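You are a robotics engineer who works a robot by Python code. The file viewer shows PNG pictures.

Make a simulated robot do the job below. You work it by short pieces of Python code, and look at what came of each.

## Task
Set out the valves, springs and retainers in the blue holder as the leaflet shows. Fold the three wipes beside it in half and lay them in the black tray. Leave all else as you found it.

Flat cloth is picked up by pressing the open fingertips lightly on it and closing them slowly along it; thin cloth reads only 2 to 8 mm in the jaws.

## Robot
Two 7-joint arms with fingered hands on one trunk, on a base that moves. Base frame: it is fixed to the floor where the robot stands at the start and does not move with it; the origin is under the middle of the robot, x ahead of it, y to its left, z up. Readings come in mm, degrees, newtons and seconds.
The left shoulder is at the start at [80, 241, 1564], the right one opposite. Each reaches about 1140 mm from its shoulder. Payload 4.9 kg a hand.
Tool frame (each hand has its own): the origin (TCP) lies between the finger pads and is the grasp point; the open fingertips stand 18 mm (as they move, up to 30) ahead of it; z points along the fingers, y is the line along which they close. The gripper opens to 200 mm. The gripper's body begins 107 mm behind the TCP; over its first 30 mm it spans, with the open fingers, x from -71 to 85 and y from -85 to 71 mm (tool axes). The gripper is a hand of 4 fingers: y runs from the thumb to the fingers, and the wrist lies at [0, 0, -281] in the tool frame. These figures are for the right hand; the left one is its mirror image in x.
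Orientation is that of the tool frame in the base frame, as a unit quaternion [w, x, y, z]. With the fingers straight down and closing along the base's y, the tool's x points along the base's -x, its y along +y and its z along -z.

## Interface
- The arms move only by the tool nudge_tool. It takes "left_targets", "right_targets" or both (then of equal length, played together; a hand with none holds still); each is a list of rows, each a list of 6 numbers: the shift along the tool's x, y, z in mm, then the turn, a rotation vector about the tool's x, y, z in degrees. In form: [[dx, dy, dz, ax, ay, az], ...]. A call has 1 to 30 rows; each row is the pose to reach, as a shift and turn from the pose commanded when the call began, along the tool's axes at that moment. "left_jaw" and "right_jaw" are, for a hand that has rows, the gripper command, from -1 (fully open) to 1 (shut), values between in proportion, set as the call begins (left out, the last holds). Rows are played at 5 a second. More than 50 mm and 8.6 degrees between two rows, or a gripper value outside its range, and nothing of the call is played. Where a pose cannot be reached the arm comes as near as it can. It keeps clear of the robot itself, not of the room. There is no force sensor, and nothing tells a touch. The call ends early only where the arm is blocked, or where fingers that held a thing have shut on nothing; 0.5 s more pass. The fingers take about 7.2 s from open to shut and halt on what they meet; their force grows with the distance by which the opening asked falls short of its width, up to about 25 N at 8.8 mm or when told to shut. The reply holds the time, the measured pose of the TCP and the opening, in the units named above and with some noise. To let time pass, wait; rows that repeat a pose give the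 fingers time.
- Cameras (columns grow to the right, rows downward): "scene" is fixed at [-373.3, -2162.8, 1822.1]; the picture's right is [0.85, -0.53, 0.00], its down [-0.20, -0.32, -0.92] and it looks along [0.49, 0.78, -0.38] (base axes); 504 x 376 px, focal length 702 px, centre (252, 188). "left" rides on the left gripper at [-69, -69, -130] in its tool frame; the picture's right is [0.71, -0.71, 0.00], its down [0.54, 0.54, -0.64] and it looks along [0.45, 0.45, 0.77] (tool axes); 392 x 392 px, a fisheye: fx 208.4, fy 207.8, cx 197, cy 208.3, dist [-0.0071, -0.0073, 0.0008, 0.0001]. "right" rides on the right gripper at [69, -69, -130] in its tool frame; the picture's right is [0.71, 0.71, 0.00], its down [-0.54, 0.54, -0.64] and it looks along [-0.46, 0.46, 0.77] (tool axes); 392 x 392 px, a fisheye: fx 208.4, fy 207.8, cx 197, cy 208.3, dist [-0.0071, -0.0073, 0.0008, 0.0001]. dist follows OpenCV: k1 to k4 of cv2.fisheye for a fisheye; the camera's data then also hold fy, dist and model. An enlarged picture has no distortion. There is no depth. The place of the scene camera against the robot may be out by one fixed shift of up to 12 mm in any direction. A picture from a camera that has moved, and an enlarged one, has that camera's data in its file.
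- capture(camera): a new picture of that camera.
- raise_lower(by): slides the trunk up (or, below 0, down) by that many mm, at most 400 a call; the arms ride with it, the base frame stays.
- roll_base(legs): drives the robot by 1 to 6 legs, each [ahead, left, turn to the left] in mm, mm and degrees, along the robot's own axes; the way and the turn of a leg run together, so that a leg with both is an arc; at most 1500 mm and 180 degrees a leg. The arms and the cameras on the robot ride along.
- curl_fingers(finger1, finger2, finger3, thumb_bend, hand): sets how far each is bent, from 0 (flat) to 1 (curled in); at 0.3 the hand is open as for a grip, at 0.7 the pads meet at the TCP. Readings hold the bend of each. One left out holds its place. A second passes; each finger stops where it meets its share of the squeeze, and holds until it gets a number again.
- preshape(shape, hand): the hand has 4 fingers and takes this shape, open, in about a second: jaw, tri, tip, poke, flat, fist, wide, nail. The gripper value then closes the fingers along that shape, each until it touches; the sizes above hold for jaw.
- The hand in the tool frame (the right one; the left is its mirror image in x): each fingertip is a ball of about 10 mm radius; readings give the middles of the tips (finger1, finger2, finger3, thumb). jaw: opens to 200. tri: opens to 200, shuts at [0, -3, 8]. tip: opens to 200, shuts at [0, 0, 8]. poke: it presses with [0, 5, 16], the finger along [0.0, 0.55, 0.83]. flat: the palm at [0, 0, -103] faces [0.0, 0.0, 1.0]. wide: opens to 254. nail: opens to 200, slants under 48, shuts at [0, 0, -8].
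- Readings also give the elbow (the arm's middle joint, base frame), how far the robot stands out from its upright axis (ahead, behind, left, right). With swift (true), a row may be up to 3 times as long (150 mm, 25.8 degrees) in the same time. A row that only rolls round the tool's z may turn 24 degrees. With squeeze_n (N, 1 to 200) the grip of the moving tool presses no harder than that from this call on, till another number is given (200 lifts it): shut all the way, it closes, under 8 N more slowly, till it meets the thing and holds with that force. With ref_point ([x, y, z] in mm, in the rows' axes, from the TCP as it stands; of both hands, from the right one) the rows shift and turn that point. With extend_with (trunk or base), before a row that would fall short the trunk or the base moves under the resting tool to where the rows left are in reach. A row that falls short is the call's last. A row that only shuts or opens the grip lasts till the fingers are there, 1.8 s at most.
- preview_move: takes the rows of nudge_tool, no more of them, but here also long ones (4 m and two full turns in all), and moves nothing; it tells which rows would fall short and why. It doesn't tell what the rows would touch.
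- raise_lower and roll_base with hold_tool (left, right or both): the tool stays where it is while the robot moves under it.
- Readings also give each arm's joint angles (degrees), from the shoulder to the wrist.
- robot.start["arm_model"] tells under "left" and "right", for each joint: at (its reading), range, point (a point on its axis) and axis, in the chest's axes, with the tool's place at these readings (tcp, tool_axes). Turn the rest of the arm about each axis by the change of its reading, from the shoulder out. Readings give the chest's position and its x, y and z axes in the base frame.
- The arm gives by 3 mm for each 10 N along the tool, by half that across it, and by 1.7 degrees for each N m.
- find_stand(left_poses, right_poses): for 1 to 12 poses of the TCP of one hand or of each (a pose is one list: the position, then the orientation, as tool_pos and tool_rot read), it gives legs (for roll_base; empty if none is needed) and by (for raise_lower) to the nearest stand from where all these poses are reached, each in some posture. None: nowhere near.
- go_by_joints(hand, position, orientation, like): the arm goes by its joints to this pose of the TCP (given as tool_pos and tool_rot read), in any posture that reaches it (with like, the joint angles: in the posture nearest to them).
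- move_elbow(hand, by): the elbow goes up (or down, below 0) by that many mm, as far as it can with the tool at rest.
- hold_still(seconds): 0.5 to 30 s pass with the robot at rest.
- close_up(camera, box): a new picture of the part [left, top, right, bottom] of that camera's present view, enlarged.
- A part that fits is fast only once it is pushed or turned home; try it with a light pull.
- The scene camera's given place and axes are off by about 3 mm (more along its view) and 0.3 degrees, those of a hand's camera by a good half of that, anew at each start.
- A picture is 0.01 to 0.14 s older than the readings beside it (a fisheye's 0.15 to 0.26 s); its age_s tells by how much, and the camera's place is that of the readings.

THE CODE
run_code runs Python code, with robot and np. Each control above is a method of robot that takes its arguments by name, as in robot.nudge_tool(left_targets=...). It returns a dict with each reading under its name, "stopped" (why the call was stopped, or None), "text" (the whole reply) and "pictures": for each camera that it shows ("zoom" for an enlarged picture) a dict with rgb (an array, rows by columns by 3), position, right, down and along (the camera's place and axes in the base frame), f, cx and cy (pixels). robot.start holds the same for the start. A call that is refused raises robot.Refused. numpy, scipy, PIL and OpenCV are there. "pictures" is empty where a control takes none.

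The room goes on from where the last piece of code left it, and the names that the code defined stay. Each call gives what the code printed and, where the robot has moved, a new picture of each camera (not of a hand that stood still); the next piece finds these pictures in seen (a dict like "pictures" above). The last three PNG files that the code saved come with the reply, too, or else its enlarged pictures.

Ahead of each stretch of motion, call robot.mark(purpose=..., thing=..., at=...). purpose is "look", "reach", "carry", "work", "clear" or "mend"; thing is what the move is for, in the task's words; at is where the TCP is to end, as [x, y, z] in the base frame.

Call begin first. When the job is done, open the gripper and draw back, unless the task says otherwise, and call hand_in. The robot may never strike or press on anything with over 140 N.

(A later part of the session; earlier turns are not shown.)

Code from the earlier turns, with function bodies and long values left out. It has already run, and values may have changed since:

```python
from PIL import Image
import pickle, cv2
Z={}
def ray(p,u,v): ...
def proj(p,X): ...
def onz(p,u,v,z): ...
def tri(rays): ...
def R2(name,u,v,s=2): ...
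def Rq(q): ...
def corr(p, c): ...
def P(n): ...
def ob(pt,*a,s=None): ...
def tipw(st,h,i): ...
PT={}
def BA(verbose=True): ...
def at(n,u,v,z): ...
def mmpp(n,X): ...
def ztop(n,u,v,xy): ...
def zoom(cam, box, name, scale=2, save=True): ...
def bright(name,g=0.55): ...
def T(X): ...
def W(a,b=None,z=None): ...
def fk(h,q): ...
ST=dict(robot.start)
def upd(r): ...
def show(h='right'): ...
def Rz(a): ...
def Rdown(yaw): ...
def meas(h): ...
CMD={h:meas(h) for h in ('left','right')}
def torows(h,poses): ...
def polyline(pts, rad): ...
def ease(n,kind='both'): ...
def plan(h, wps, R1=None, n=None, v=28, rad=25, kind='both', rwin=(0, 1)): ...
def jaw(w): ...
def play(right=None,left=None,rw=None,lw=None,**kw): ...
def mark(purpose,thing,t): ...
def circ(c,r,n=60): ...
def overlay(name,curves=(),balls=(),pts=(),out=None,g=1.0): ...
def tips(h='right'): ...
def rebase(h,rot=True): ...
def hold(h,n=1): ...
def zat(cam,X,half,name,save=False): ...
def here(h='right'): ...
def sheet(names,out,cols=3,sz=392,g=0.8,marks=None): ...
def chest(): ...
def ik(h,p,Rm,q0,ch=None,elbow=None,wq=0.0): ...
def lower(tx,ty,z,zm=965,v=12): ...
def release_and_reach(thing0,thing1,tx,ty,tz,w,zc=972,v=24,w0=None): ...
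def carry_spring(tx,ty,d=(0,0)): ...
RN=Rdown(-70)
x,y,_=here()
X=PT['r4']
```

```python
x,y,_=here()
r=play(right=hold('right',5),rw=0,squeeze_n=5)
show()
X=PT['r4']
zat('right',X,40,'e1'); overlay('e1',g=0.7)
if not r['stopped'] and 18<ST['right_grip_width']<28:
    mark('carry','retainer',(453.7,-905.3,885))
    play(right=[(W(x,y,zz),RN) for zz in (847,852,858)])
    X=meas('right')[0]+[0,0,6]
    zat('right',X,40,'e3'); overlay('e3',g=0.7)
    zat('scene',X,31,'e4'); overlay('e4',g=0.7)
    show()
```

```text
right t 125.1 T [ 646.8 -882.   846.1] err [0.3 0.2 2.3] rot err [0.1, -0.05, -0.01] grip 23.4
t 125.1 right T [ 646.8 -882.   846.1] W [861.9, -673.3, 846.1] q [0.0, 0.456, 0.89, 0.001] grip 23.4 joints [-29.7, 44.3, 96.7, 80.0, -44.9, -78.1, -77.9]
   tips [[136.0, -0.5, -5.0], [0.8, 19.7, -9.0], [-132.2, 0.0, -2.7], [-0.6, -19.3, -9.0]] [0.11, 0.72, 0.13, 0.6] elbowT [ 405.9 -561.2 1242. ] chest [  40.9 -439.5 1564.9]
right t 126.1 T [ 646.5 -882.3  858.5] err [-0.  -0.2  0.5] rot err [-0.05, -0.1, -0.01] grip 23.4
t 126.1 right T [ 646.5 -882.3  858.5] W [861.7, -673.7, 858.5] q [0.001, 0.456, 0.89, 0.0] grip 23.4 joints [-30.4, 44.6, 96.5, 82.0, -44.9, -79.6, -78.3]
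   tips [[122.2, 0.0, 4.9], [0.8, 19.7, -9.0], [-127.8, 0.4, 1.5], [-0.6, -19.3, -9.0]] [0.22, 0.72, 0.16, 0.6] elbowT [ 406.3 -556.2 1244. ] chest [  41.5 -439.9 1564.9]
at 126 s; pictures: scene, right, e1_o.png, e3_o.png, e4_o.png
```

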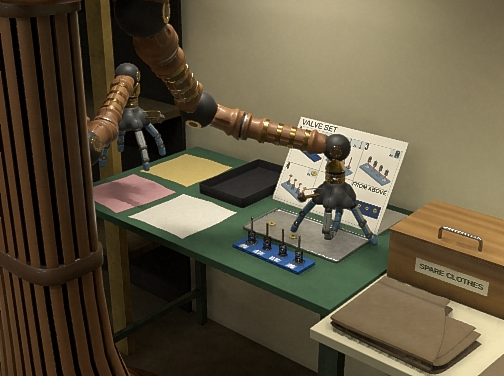

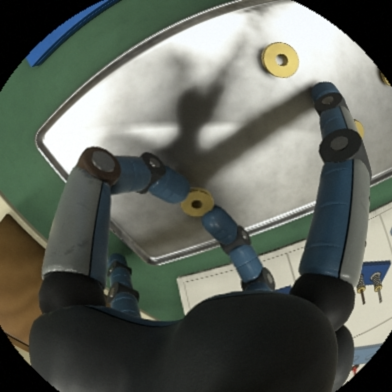

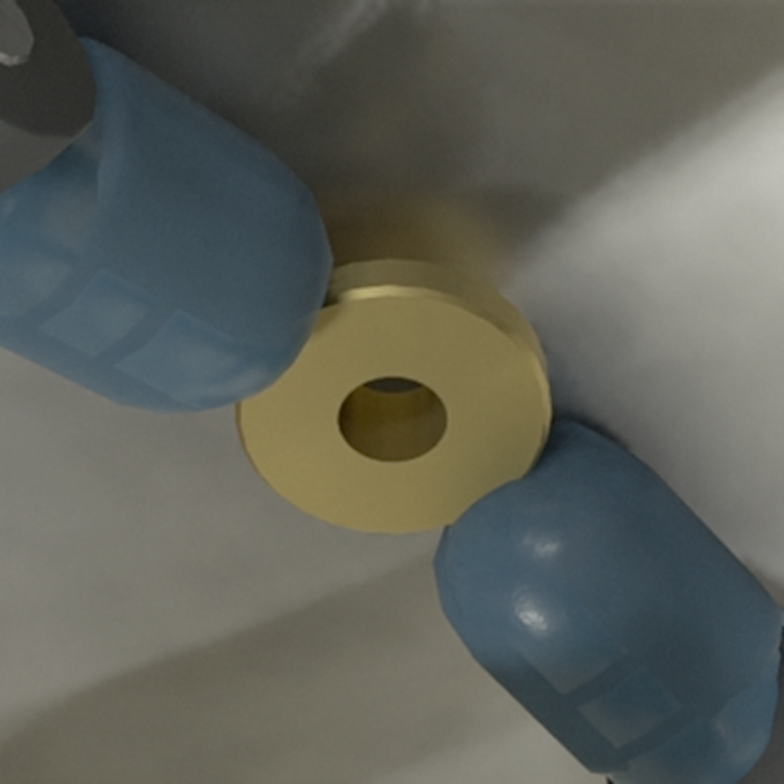

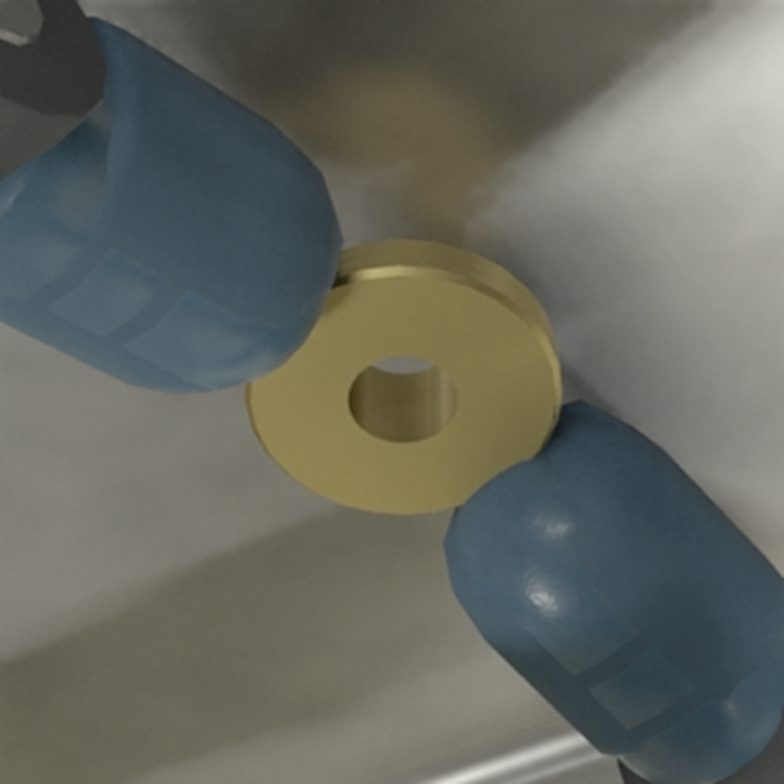

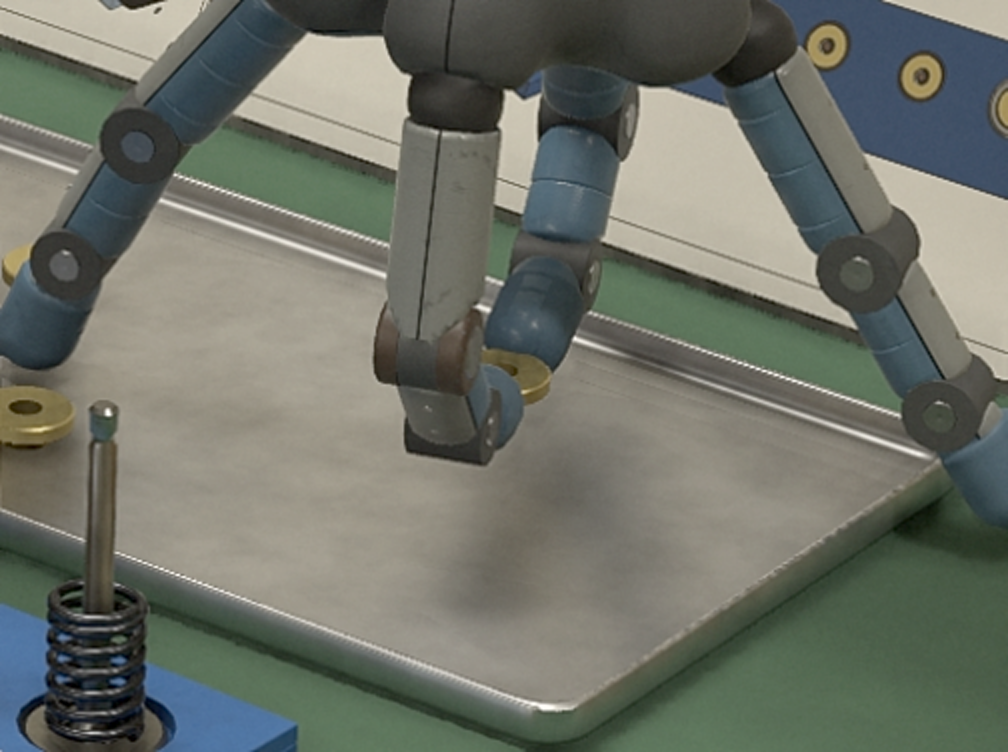

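```python
x,y,_=here(); tx,ty=454.3,-905.0
ps=plan('right',[(x,y,905),(540,-895,970),(tx,ty,970),(tx,ty,948)],RN,v=17,rad=[25,35,12])
t=robot.preview_move(right_targets=torows('right',ps))['text'].split('\n')[0]; print(t,len(ps))
if t.startswith('every row'):
    play(right=ps)
    X=W(tx,ty,945)
    zat('right',X,36,'d1'); overlay('d1',g=0.7)
    zat('scene',X,31,'d2'); overlay('d2',g=0.7)
show()
```

```text
every row is in reach 16
right t 129.7 T [ 454.  -904.9  947.7] err [-0.3  0.1 -0.3] rot err [0.1, -0.05, -0.01] grip 23.4
t 129.7 right T [ 454.  -904.9  947.7] W [682.6, -747.7, 947.7] q [0.0, 0.456, 0.89, 0.001] grip 23.4 joints [-45.2, 41.5, 113.0, 116.6, -37.6, -95.9, -98.6]
   tips [[121.2, 0.1, 3.7], [0.8, 19.7, -9.0], [-127.8, 0.4, 1.5], [-0.6, -19.3, -9.0]] [0.22, 0.72, 0.16, 0.6] elbowT [ 344.3 -503.4 1219. ] chest [  40.6 -439.7 1565. ]
at 130 s; pictures: scene, right, d1_o.png, d2_o.png
```

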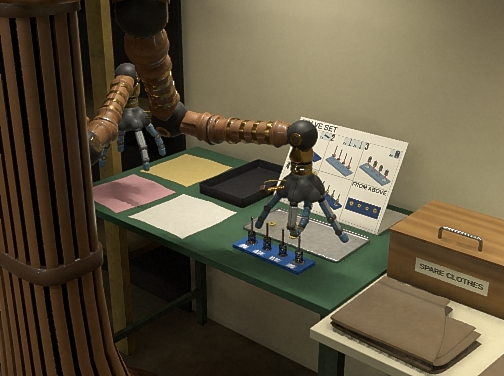

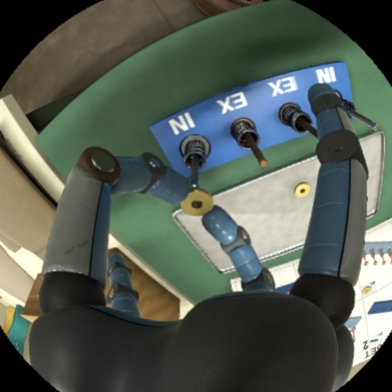

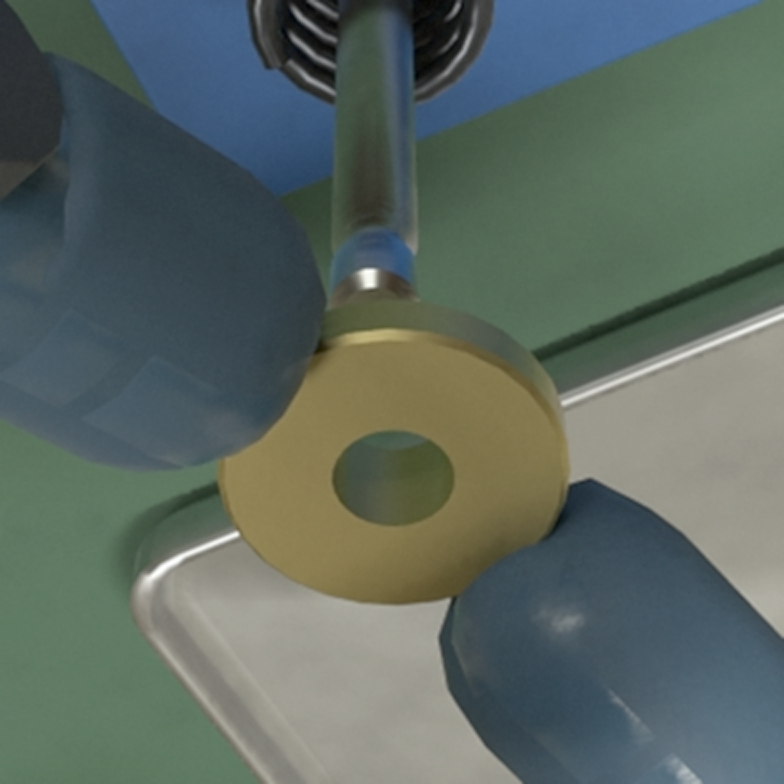

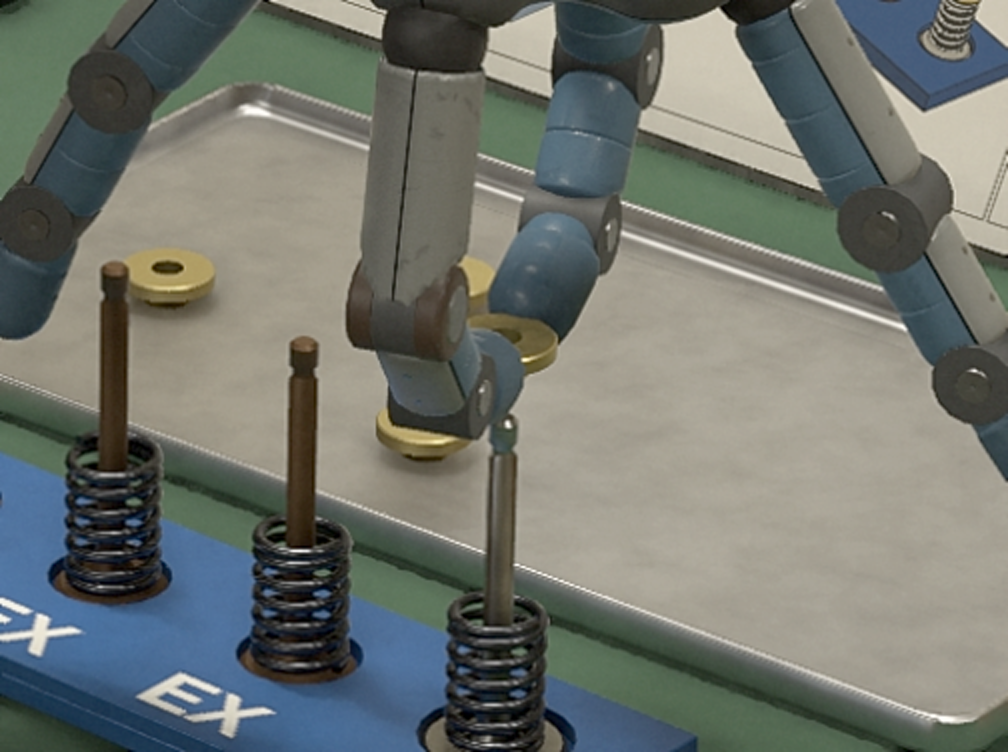

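```python
def crop(name,u0,v0,u1,v1,out,k=4,g=0.7):
    # u,v in 2x coordinates; grid ticks each 10
    a=(255*(Z[name]['rgb']/255.)**g).astype(np.uint8)
    M=np.array([[1/(2*k),0,u0/2+0.5/(2*k)-0.5],[0,1/(2*k),v0/2+0.5/(2*k)-0.5]])
    im=cv2.warpAffine(a,M,((u1-u0)*k,(v1-v0)*k),flags=cv2.INTER_CUBIC|cv2.WARP_INVERSE_MAP)
    for u in range(-(-u0//10)*10,u1,10):
        cv2.line(im,((u-u0)*k,0),((u-u0)*k,8),(255,0,0),1)
        if u%20==0: cv2.putText(im,str(u),((u-u0)*k-14,22),cv2.FONT_HERSHEY_SIMPLEX,0.45,(255,0,0),1)
    for v in range(-(-v0//10)*10,v1,10):
        cv2.line(im,(0,(v-v0)*k),(8,(v-v0)*k),(255,0,0),1)
        if v%20==0: cv2.putText(im,str(v),(10,(v-v0)*k+5),cv2.FONT_HERSHEY_SIMPLEX,0.45,(255,0,0),1)
    Image.fromarray(im).save(out+'.png')
def lat(name,uv,X):
    # signed horizontal distance (to the camera's left) of the ray from the point X, and the left unit vector in table axes
    o,d=ray(P(name),uv[0]/2,uv[1]/2); h=d[:2]/np.linalg.norm(d[:2]); n=np.array([-h[1],h[0],0])
    return (o-np.array(X))@n, T(n)[:2]
def offset(X,hand_ret,hand_stem,scene_edge,scene_stem,rr=12.4,hn='d1',sn='d2'):
    a,n1=lat(hn,hand_ret,X); b=np.mean([lat(hn,s,X)[0] for s in hand_stem])
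    c,n2=lat(sn,scene_edge,X); d=np.mean([lat(sn,s,X)[0] for s in scene_stem])
    l1,l2=a-b,c+rr-d
    dd=np.linalg.solve(np.array([n1,n2]),[l1,l2])
    print('hand',round(l1,2),[round(lat(hn,s,X)[0],2) for s in hand_stem],n1.round(2).tolist(),'scene',round(l2,2),[round(lat(sn,s,X)[0],2) for s in scene_stem],n2.round(2).tolist(),'retainer minus stem',dd.round(2).tolist())
    return dd
crop('d2',440,300,600,500,'k1',k=5)
crop('d1',290,100,500,560,'k2',k=2)
```

```text
at 130 s; pictures: k1.png, k2.png
```

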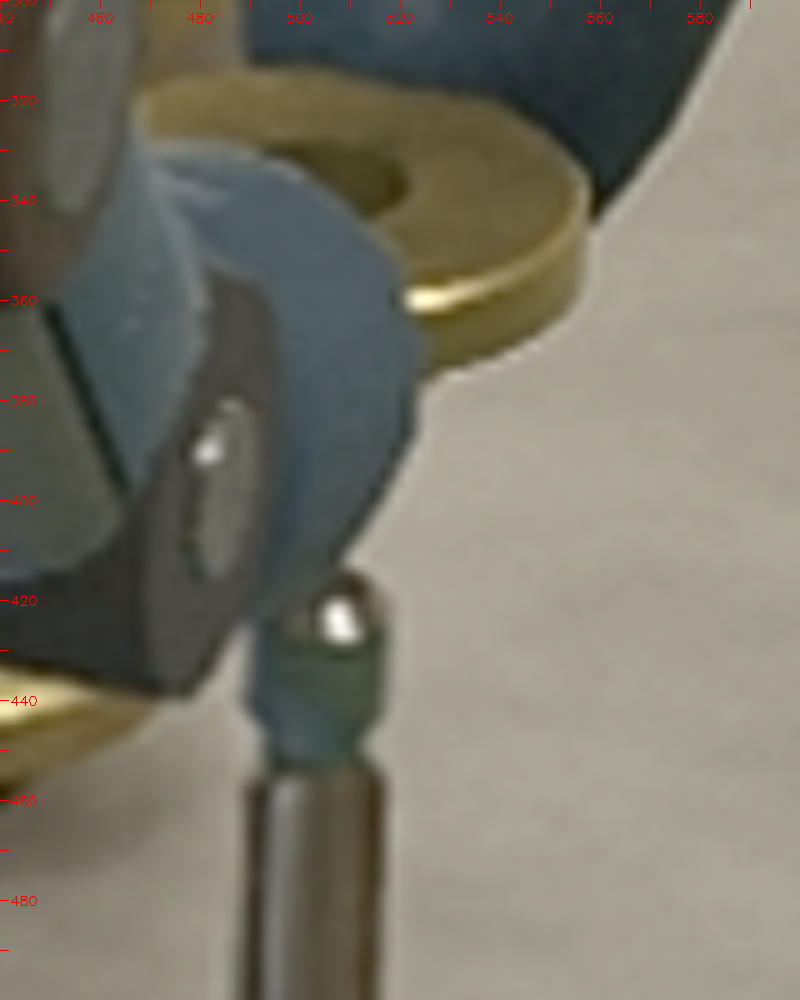

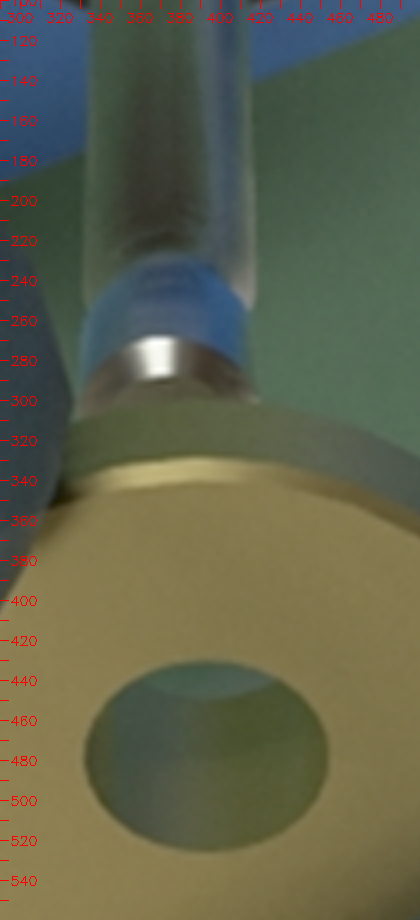

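```python
X=W(454.3,-905,940)
dd=offset(X,(393.5,478),[(375,240),(373.7,295)],(557,346),[(503.7,432),(502.7,470)])
# heights from the scene picture
print(ztop('d2',503.3,337,X),ztop('d2',504,420,X))
# depth check in the hand camera
print(T(at('d1',393.5,478,954)),T(at('d1',373.5,314,934.5)), 349*mmpp('d1',at('d1',393.5,478,954)))
```

```text
hand 1.37 [np.float64(-0.9), np.float64(-0.99)] [0.41, 0.91] scene 0.82 [np.float64(-0.48), np.float64(-0.51)] [-0.6, 0.8] retainer minus stem [0.39, 1.33]
[ 682.7 -747.5  955.8] [ 683.3 -748.   934.6]
[ 455.  -904.9  954. ] [ 453.9 -905.9  934.5] 24.681254956807134
at 130 s; pictures: none, as the robot has not moved
```

```python
x,y,z=here()
play(right=plan('right',[(x-dd[0],y-dd[1],z-3),(x-dd[0],y-dd[1],939.5)],RN,n=4,rad=2))
X=W(454,-906,938)
zat('right',X,36,'d1'); zat('scene',X,31,'d2')
crop('d2',440,300,600,500,'k1',k=5)
crop('d1',280,60,500,520,'k2',k=2)
```

```text
right t 130.7 T [ 454.4 -906.1  939.5] err [0.5 0.3 0. ] rot err [0.1, -0.05, -0.01] grip 23.4
at 131 s; pictures: scene, right, k1.png, k2.png
```

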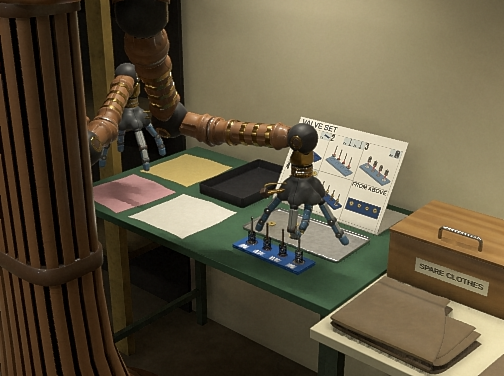

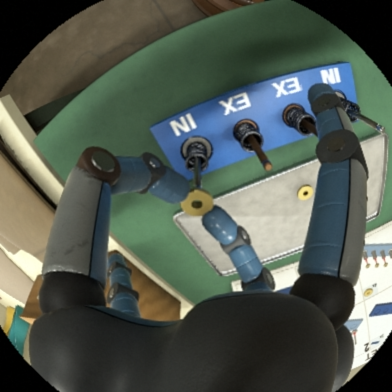

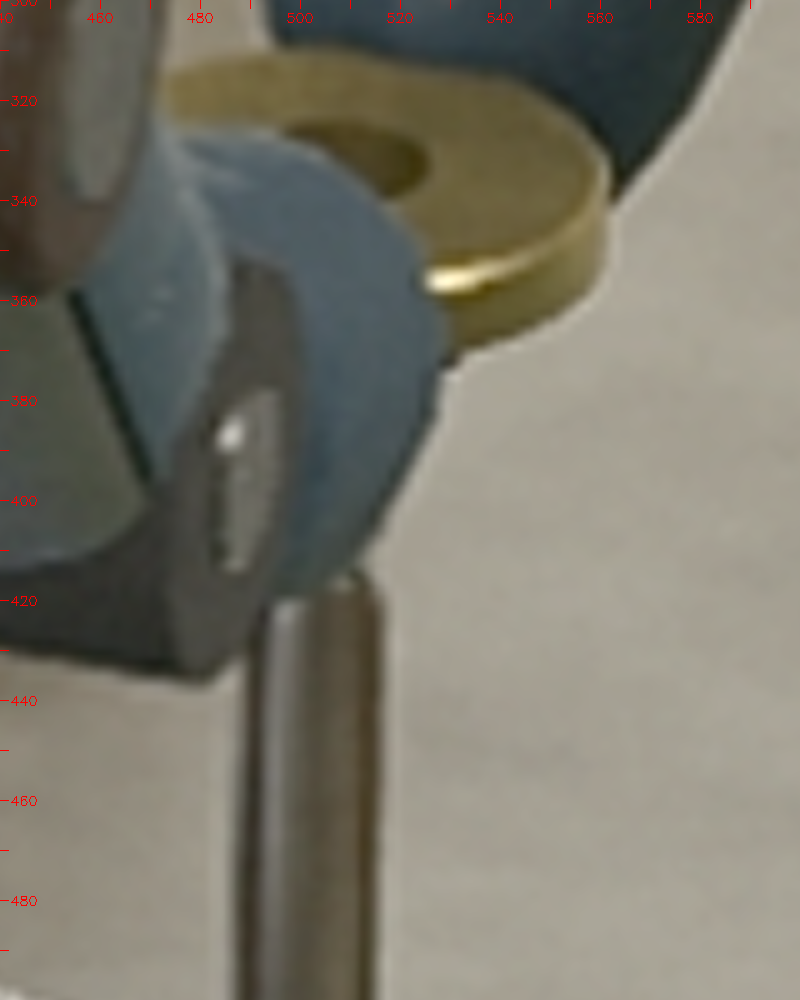

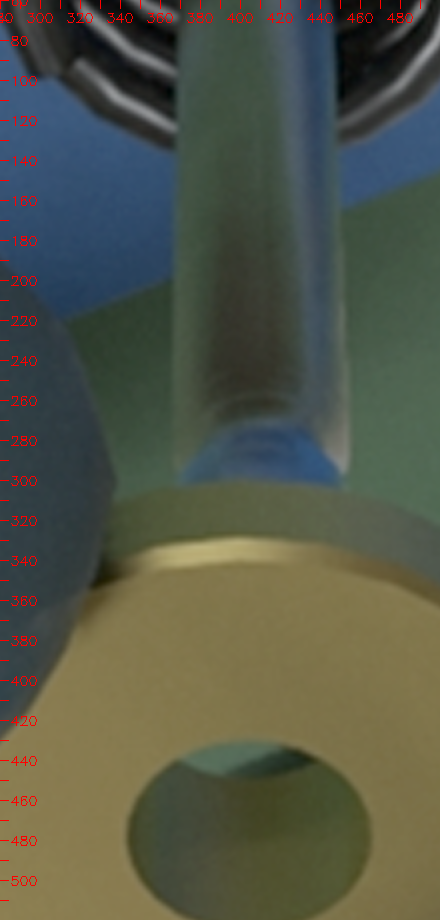

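```python
dd=offset(X,(404.5,478),[(410.5,280),(408,100)],(561.5,342),[(503,430),(501,490)])
x,y,z=here(); x-=dd[0]; y-=dd[1]
play(right=[(W(x,y,zz),RN) for zz in (939,937.5,935.5,933,930,927,924)])
X=W(454,-906,930)
zat('right',X,36,'d1'); zat('scene',X,31,'d2'); overlay('d1',g=0.7); overlay('d2',g=0.7)
show()
```

```text
hand -0.61 [np.float64(1.16), np.float64(1.16)] [0.41, 0.91] scene -0.4 [np.float64(0.05), np.float64(0.1)] [-0.6, 0.8] retainer minus stem [-0.14, -0.61]
right t 132.4 T [ 453.9 -905.5  923.9] err [-0.2  0.2 -0.1] rot err [0.0, 0.0, -0.01] grip 23.4
t 132.4 right T [ 453.9 -905.5  923.9] W [682.6, -748.3, 923.9] q [0.0, 0.456, 0.89, 0.0] grip 23.4 joints [-45.7, 40.7, 114.6, 114.0, -36.2, -93.3, -97.7]
   tips [[121.2, 0.1, 3.7], [0.8, 19.7, -9.0], [-127.8, 0.4, 1.5], [-0.6, -19.3, -9.0]] [0.22, 0.72, 0.16, 0.6] elbowT [ 338.4 -505.8 1215. ] chest [  40.6 -439.9 1564.9]
at 132 s; pictures: scene, right, d1_o.png, d2_o.png
```

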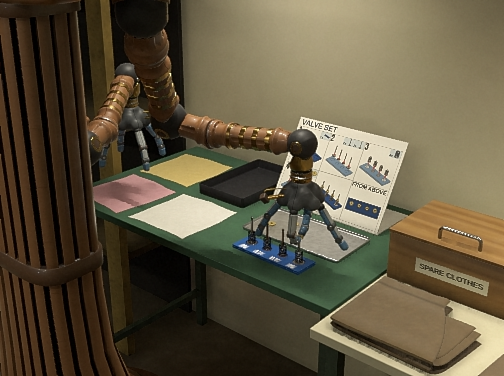

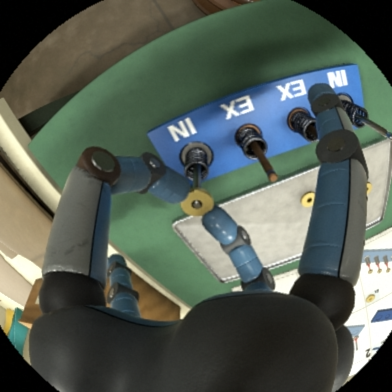

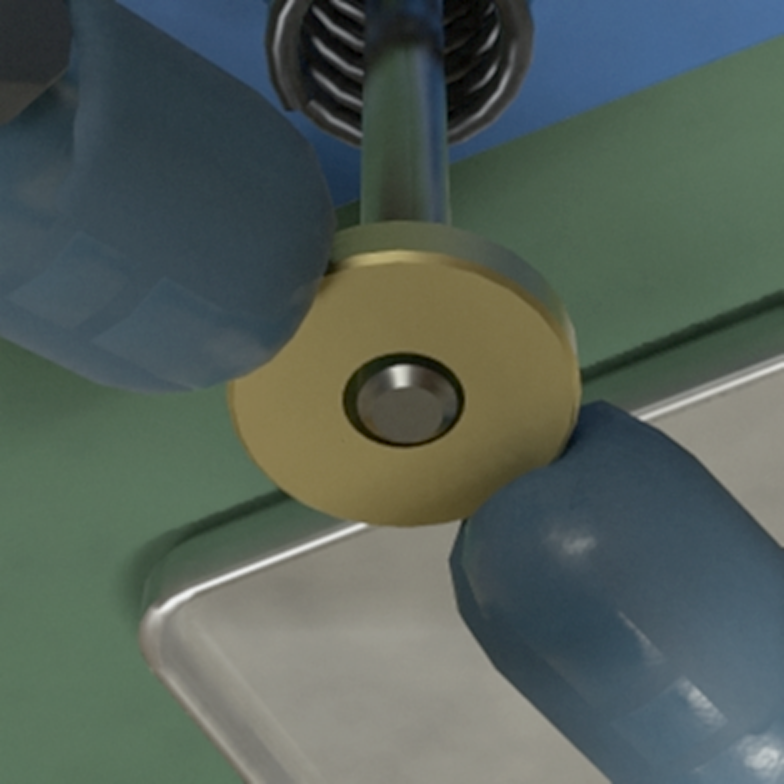

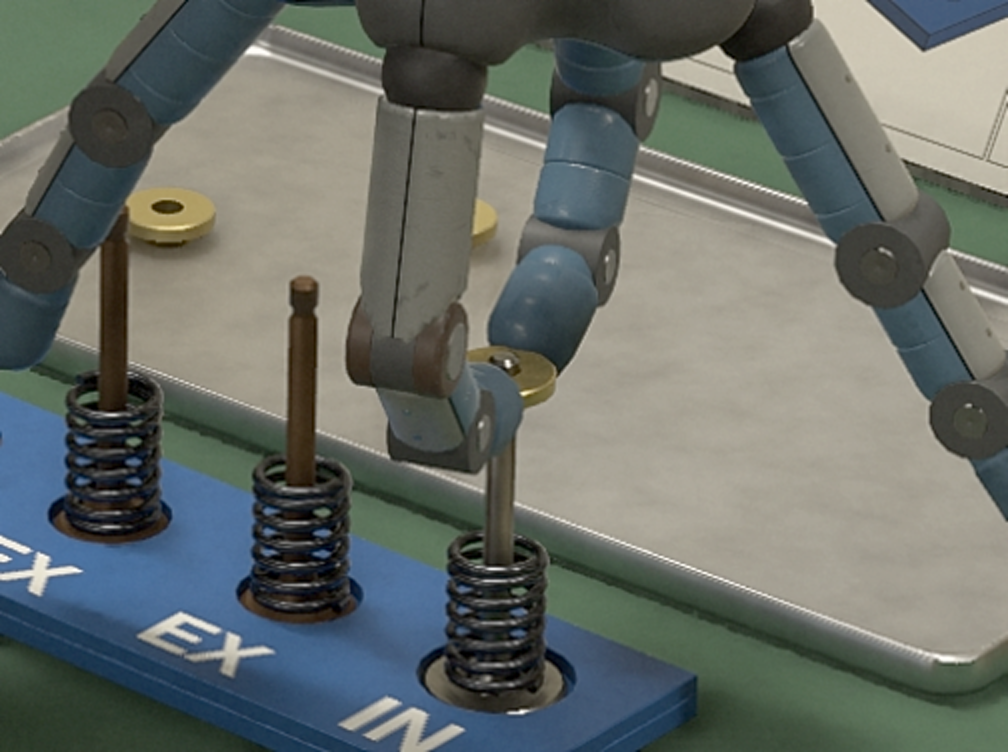

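```python
X=W(454,-906,930)
print(ztop('d2',502.5,367,X),ztop('d2',498.5,553,X))
x,y,z=here()
play(right=plan('right',[(x,y,882)],RN,n=8))
X=W(454,-906,889)
zat('right',X,40,'d1'); zat('scene',X,31,'d2'); overlay('d1',g=0.7); overlay('d2',g=0.7)
show()
```

```text
[ 682.5 -748.5  933. ] [ 682.8 -748.7  884.8]
right t 134.1 T [ 454.1 -905.3  882.5] err [0.1 0.5 0.5] rot err [0.1, -0.05, -0.01] grip 23.4
t 134.1 right T [ 454.1 -905.3  882.5] W [682.8, -748.0, 882.5] q [0.0, 0.456, 0.89, 0.001] grip 23.4 joints [-45.7, 39.8, 117.2, 109.0, -34.5, -88.4, -96.7]
   tips [[121.2, 0.1, 3.7], [0.8, 19.7, -9.0], [-127.8, 0.4, 1.5], [-0.6, -19.3, -9.0]] [0.22, 0.72, 0.16, 0.6] elbowT [ 332.2 -509.3 1210. ] chest [  40.5 -439.8 1565. ]
at 134 s; pictures: scene, right, d1_o.png, d2_o.png
```

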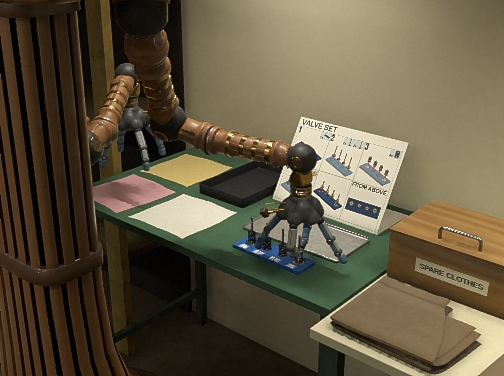

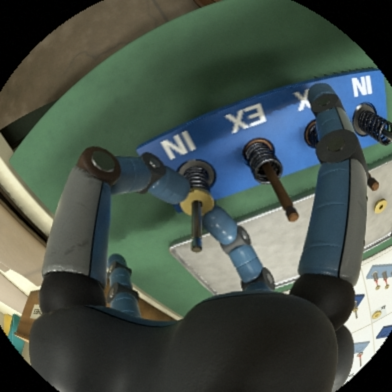

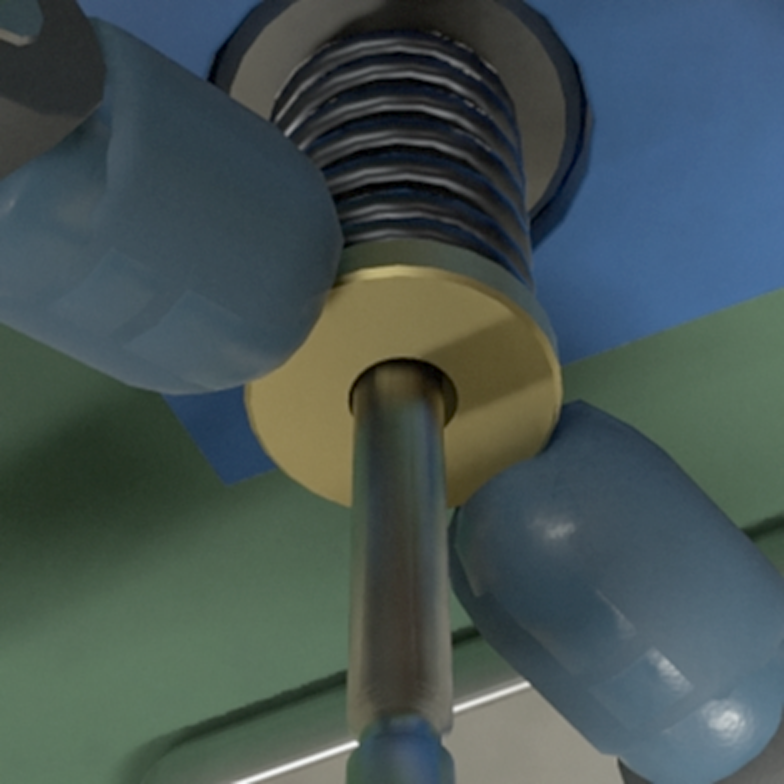

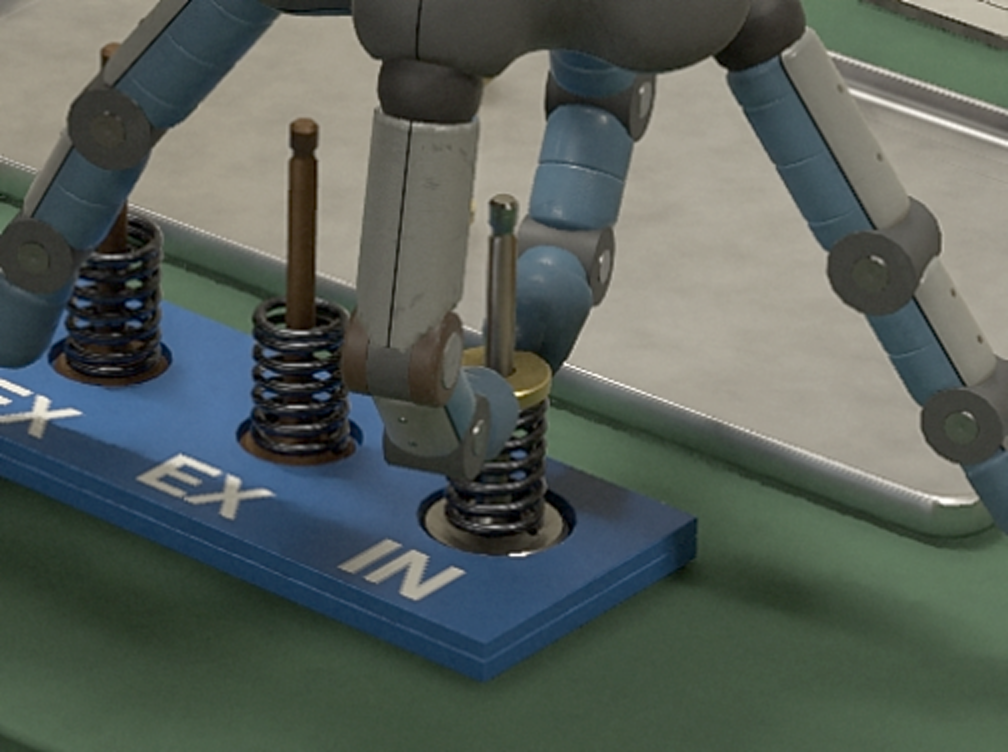

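```python
p,Rm=meas('right')
def intool_x(name,u,v,xt):
    o,d=ray(P(name),u/2,v/2); o=Rm.T@(o-p); d=Rm.T@d; return o+d*(xt-o[0])/d[0]
print('thumb dist joint',intool_x('d2',478,428,-11),'mid',intool_x('d2',453,352,-13))
print('f2 dist joint',intool_x('d2',603,265,-11),'mid',intool_x('d2',644,95,-13))
print('tips',ST['right_fingertips'])
print('rim',[T(at(n,u,v,852)) for n,u,v in [('b2',468,546),('b2',343,735),('b2',0,558),('b2',200,550),('a2',395,55),('a2',82,435),('a2',784,292),('a2',230,235),('b1',784,12),('b1',100,33),('b2',405,640),('b2',150,738)]])
print('rim scene',[T(at(n,u,v,852)) for n,u,v in [('p1',42,422),('p1',487,200),('p2',903,478),('p1',500,607),('p1',250,312),('p2',700,625),('p2',700,398)]])
```

```text
thumb dist joint [-11.  -48.  -19.5] mid [-13.  -74.1 -51.9]
f2 dist joint [-11.   45.1 -16.7] mid [-13.   67.  -51.7]
tips [[121.2, 0.1, 3.7], [0.8, 19.7, -9.0], [-127.8, 0.4, 1.5], [-0.6, -19.3, -9.0]]
rim [array([ 523.2, -631.8,  852. ]), array([ 708.2, -622.2,  852. ]), array([ 532.4, -968.1,  852. ]), array([ 526.5, -823.4,  852. ]), array([ 535.4, -980.8,  852. ]), array([ 704.1, -971. ,  852. ]), array([ 528.4, -873.3,  852. ]), array([ 608. , -979.6,  852. ]), array([ 529.3, -851.6,  852. ]), array([ 532.9, -963.8,  852. ]), array([ 596.8, -628.7,  852. ]), array([ 713.1, -828.6,  852. ])]
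rim scene [array([ 522.5, -629. ,  852. ]), array([ 701.4, -625.1,  852. ]), array([ 715.5, -973.4,  852. ]), array([ 520.8, -780. ,  852. ]), array([ 606.5, -624.7,  852. ]), array([ 619. , -980.2,  852. ]), array([ 719.1, -912. ,  852. ])]
at 134 s; pictures: none, as the robot has not moved
```

```python
def release_and_reach2(tx,ty,tz,R1,w=36,zc=964):
    mark('clear','retainer',here())
    r=play(right=hold('right',1),rw=w)
    if r['stopped']: return
    show()
    x,y,_=here(); f=0.8
    for bend in (0,20,45,70,-30):
        ps=plan('right',[(x,y,zc+6),(x+f*(tx-x),y+f*(ty-y)+bend,zc),(tx,ty,tz+75),(tx,ty,tz)],R1,v=21,rad=[14,30,25],rwin=(0.25,0.7))
        t=robot.preview_move(right_targets=torows('right',ps))['text'].split('\n')[0]
        if t.startswith('every row'):
            mark('reach','retainer',(tx,ty,845)); play(right=ps); return True
        print(bend,t)
sx,sy,_=T(PT['r3'])
release_and_reach2(sx-0.5,sy-0.5,858,Rdown(-58))
X=PT['r3']
zat('right',X,40,'e3'); overlay('e3',curves=[circ(X,12.4)],balls=[(t,10) for t in tips()],g=0.7)
zat('scene',W(500,-780,880),42,'e4'); overlay('e4',g=0.7)
show()
```

```text
right t 135.6 T [ 453.6 -905.6  881.8] err [-0.4  0.1 -0.2] rot err [-0.05, -0.1, -0.01] grip 35.4
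t 135.6 right T [ 453.6 -905.6  881.8] W [682.4, -748.5, 881.8] q [0.001, 0.456, 0.89, 0.0] grip 35.4 joints [-45.8, 39.8, 117.2, 109.0, -34.4, -88.3, -96.7]
   tips [[144.9, -0.4, -11.9], [-0.7, 27.6, -7.6], [-138.8, 0.2, -7.5], [0.6, -27.3, -8.3]] [0.0, 0.68, 0.0, 0.58] elbowT [ 332.2 -509.3 1209. ] chest [  40.5 -439.8 1565. ]
right t 139.2 T [ 573.6 -789.   858.1] err [-0.2  0.5  0.1] rot err [0.04, 0.11, -0.2] grip 35.4
t 139.2 right T [ 573.6 -789.   858.1] W [766.2, -603.7, 858.1] q [-0.001, 0.362, 0.932, 0.0] grip 35.4 joints [-53.1, 42.8, 109.9, 97.4, -40.0, -82.2, -88.1]
   tips [[145.8, 0.8, -12.9], [-0.7, 27.6, -7.6], [-145.9, 0.6, -13.0], [0.6, -27.3, -8.3]] [0.0, 0.68, 0.0, 0.58] elbowT [ 323.3 -467.3 1228. ] chest [  41.  -439.3 1565.3]
at 139 s; pictures: scene, right, e3_o.png, e4_o.png
```

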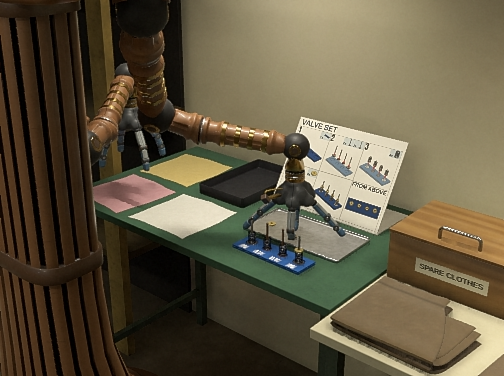

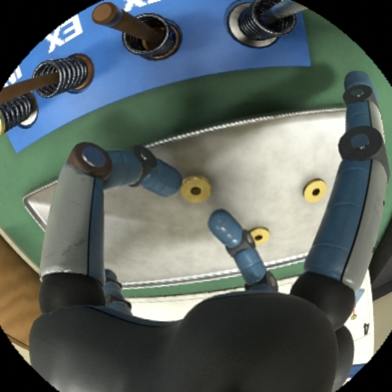

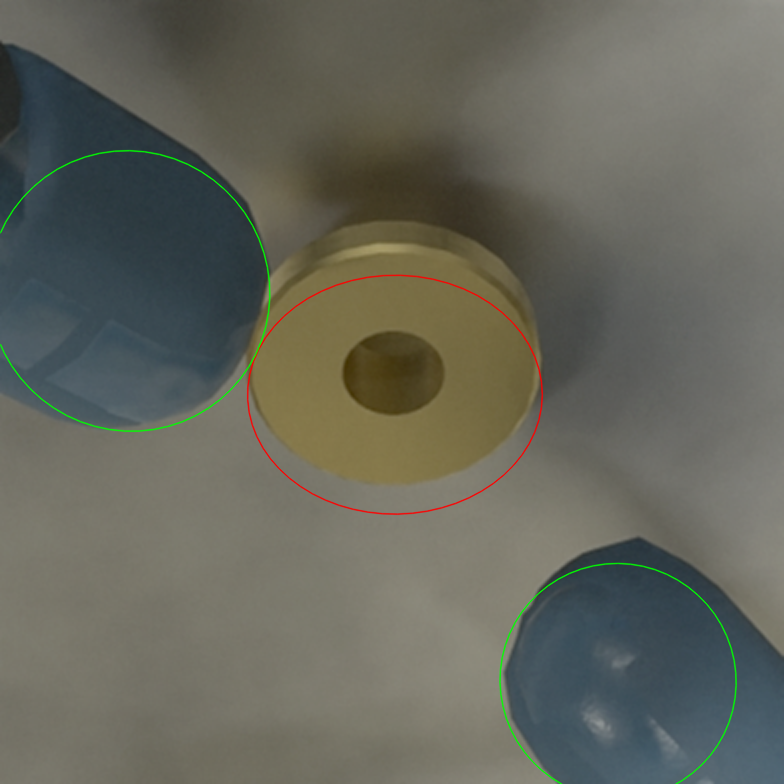

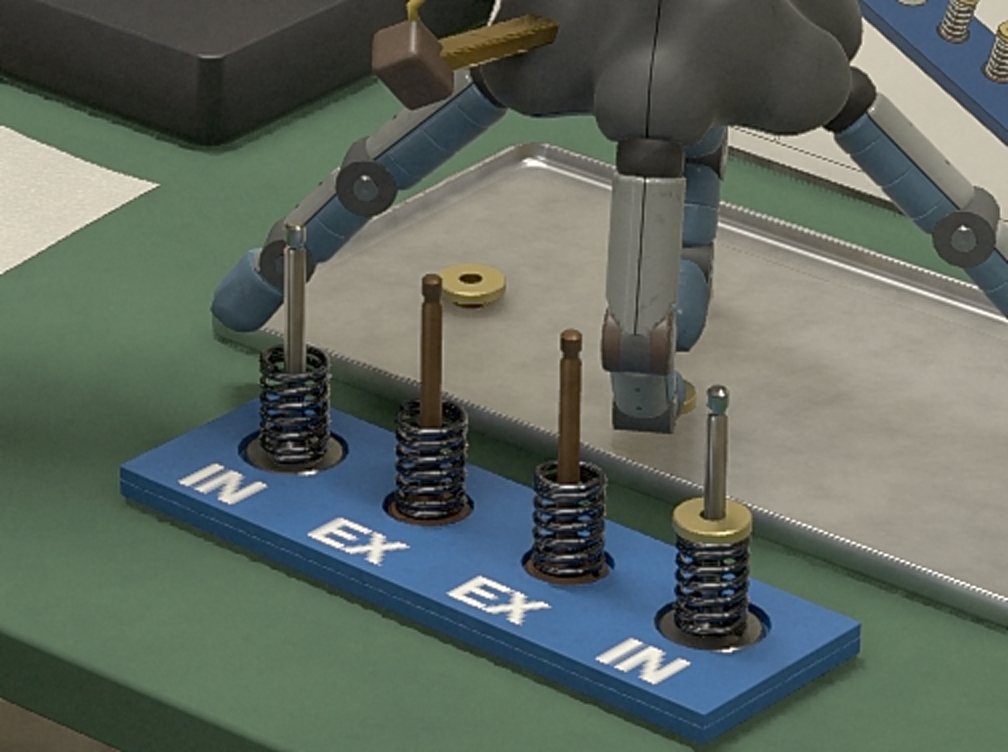

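```python
def pick_ret(uv,tx,ty):
    X=at('e3',*uv,851.5); d=T(X-meas('right')[0]); x,y,z=here(); x+=d[0]; y+=d[1]; print(T(X),d)
    R1=CMD['right'][1]
    r=play(right=plan('right',[(x,y,853),(x,y,844.3)],R1,n=4,rad=3))
    zat('right',X,40,'e1'); overlay('e1',g=0.7)
    if r['stopped']: return
    r=play(right=hold('right',4),rw=0,squeeze_n=5)
    show()
    if r['stopped'] or not 18<ST['right_grip_width']<28: return
    mark('carry','retainer',(tx,ty,882))
    play(right=[(W(x,y,zz),R1) for zz in (848,855,863)])
    X=meas('right')[0]+[0,0,7]
    zat('right',X,40,'e3'); overlay('e3',g=0.7)
    zat('scene',X,31,'e4'); overlay('e4',g=0.7)
    show()
pick_ret((393.5,373),454.3,-845.5)
```

```text
[ 571.6 -788.5  851.5] [-1.9  0.5 -6.6]
right t 140.1 T [ 571.4 -788.8  846.5] err [-0.4  0.2  2.2] rot err [-0.17, 0.19, -0.2] grip 35.5
right t 142.0 T [ 571.9 -789.   846.1] err [0.1 0.1 1.8] rot err [-0.08, -0.21, -0.2] grip 19.8
t 142.0 right T [ 571.9 -789.   846.1] W [764.6, -604.1, 846.1] q [0.002, 0.362, 0.932, 0.0] grip 19.8 joints [-53.4, 42.0, 110.5, 96.1, -39.2, -80.8, -87.6]
   tips [[130.9, 0.5, -1.4], [-0.7, 18.8, -7.9], [-135.7, -0.1, -4.9], [0.4, -20.0, -7.9]] [0.16, 0.72, 0.11, 0.61] elbowT [ 319.3 -470.3 1224. ] chest [  40.5 -438.9 1565.3]
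right t 143.1 T [ 571.5 -788.7  863. ] err [-0.3  0.3  0. ] rot err [0.11, -0.04, -0.2] grip 18.2
t 143.1 right T [ 571.5 -788.7  863. ] W [764.1, -604.0, 863.0] q [0.0, 0.362, 0.932, 0.001] grip 18.2 joints [-53.7, 42.6, 109.8, 98.3, -39.7, -83.0, -88.1]
   tips [[121.8, 0.4, 2.4], [0.7, 17.5, -8.1], [-122.2, 0.2, 3.9], [-0.4, -19.1, -8.2]] [0.22, 0.72, 0.22, 0.61] elbowT [ 320.7 -465.5 1227. ] chest [  40.8 -439.  1565.2]
at 143 s; pictures: scene, right, e1_o.png, e3_o.png, e4_o.png
```

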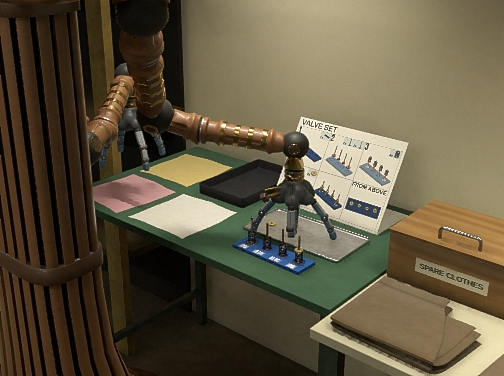

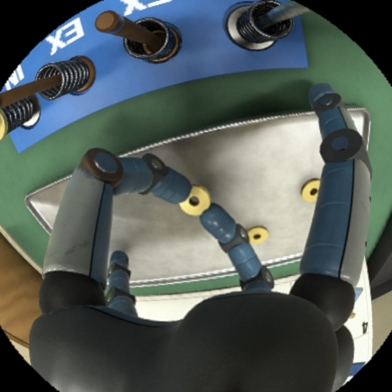

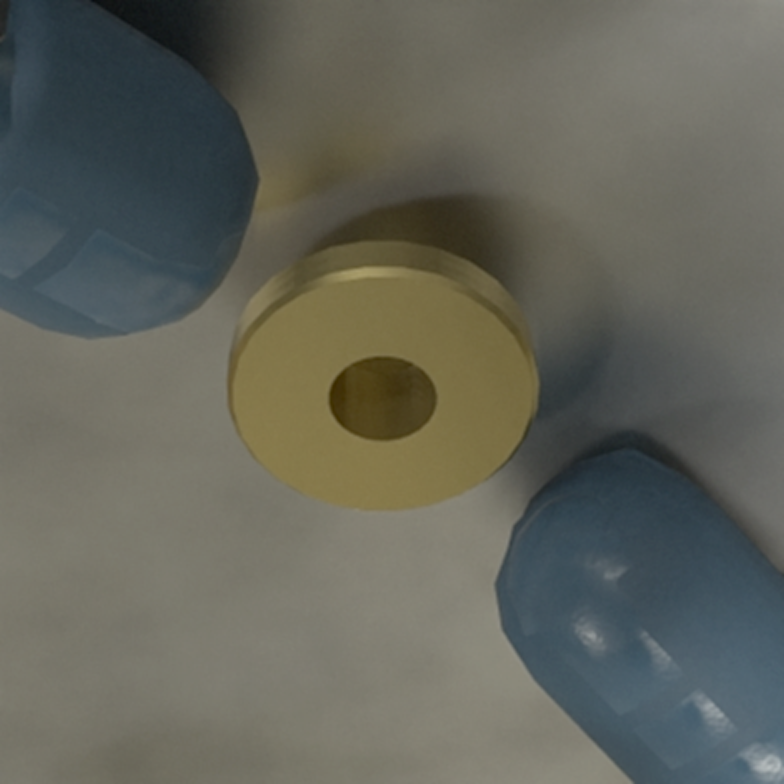

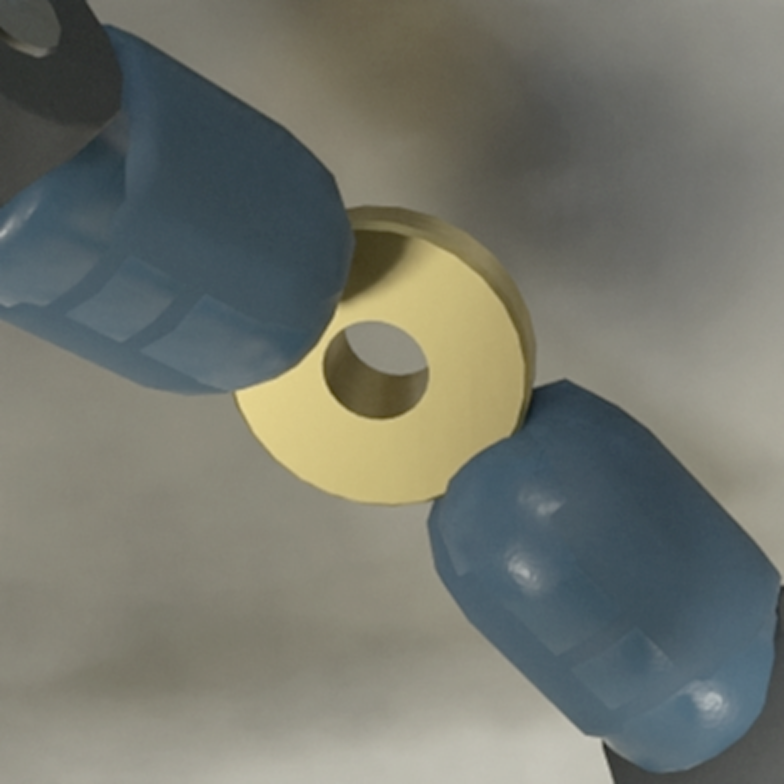

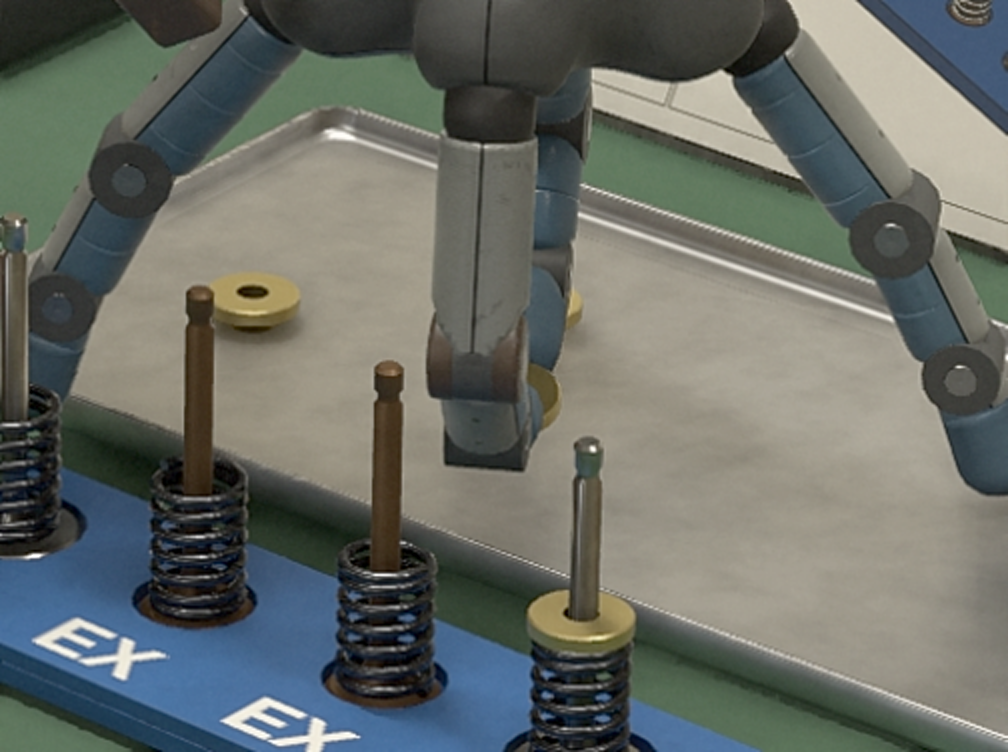

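```python
mark('mend','retainer',(600,-800,846))
r=play(right=plan('right',[(600,-800,866),(600,-800,846)],RN,n=7,rad=10,rwin=(0,0.55)))
X=meas('right')[0]+[0,0,7]
zat('right',X,40,'e3'); overlay('e3',g=0.7)
zat('scene',X,31,'e4'); overlay('e4',g=0.7)
show()
```

```text
right t 144.9 T [ 600.5 -799.4  853.3] err [0.5 0.6 7.3] rot err [0.0, 0.0, -0.01] grip 17.6
t 144.9 right T [ 600.5 -799.4  853.3] W [794.9, -606.4, 853.3] q [0.0, 0.456, 0.89, 0.0] grip 17.6 joints [-46.9, 45.0, 107.4, 92.1, -43.2, -79.3, -76.8]
   tips [[122.7, -0.4, 2.6], [0.7, 17.5, -8.1], [-121.7, -0.7, 2.8], [-0.4, -19.1, -8.2]] [0.22, 0.72, 0.22, 0.61] elbowT [ 354.9 -480.4 1241. ] chest [  39.1 -438.2 1565.7]
at 145 s; pictures: scene, right, e3_o.png, e4_o.png
```

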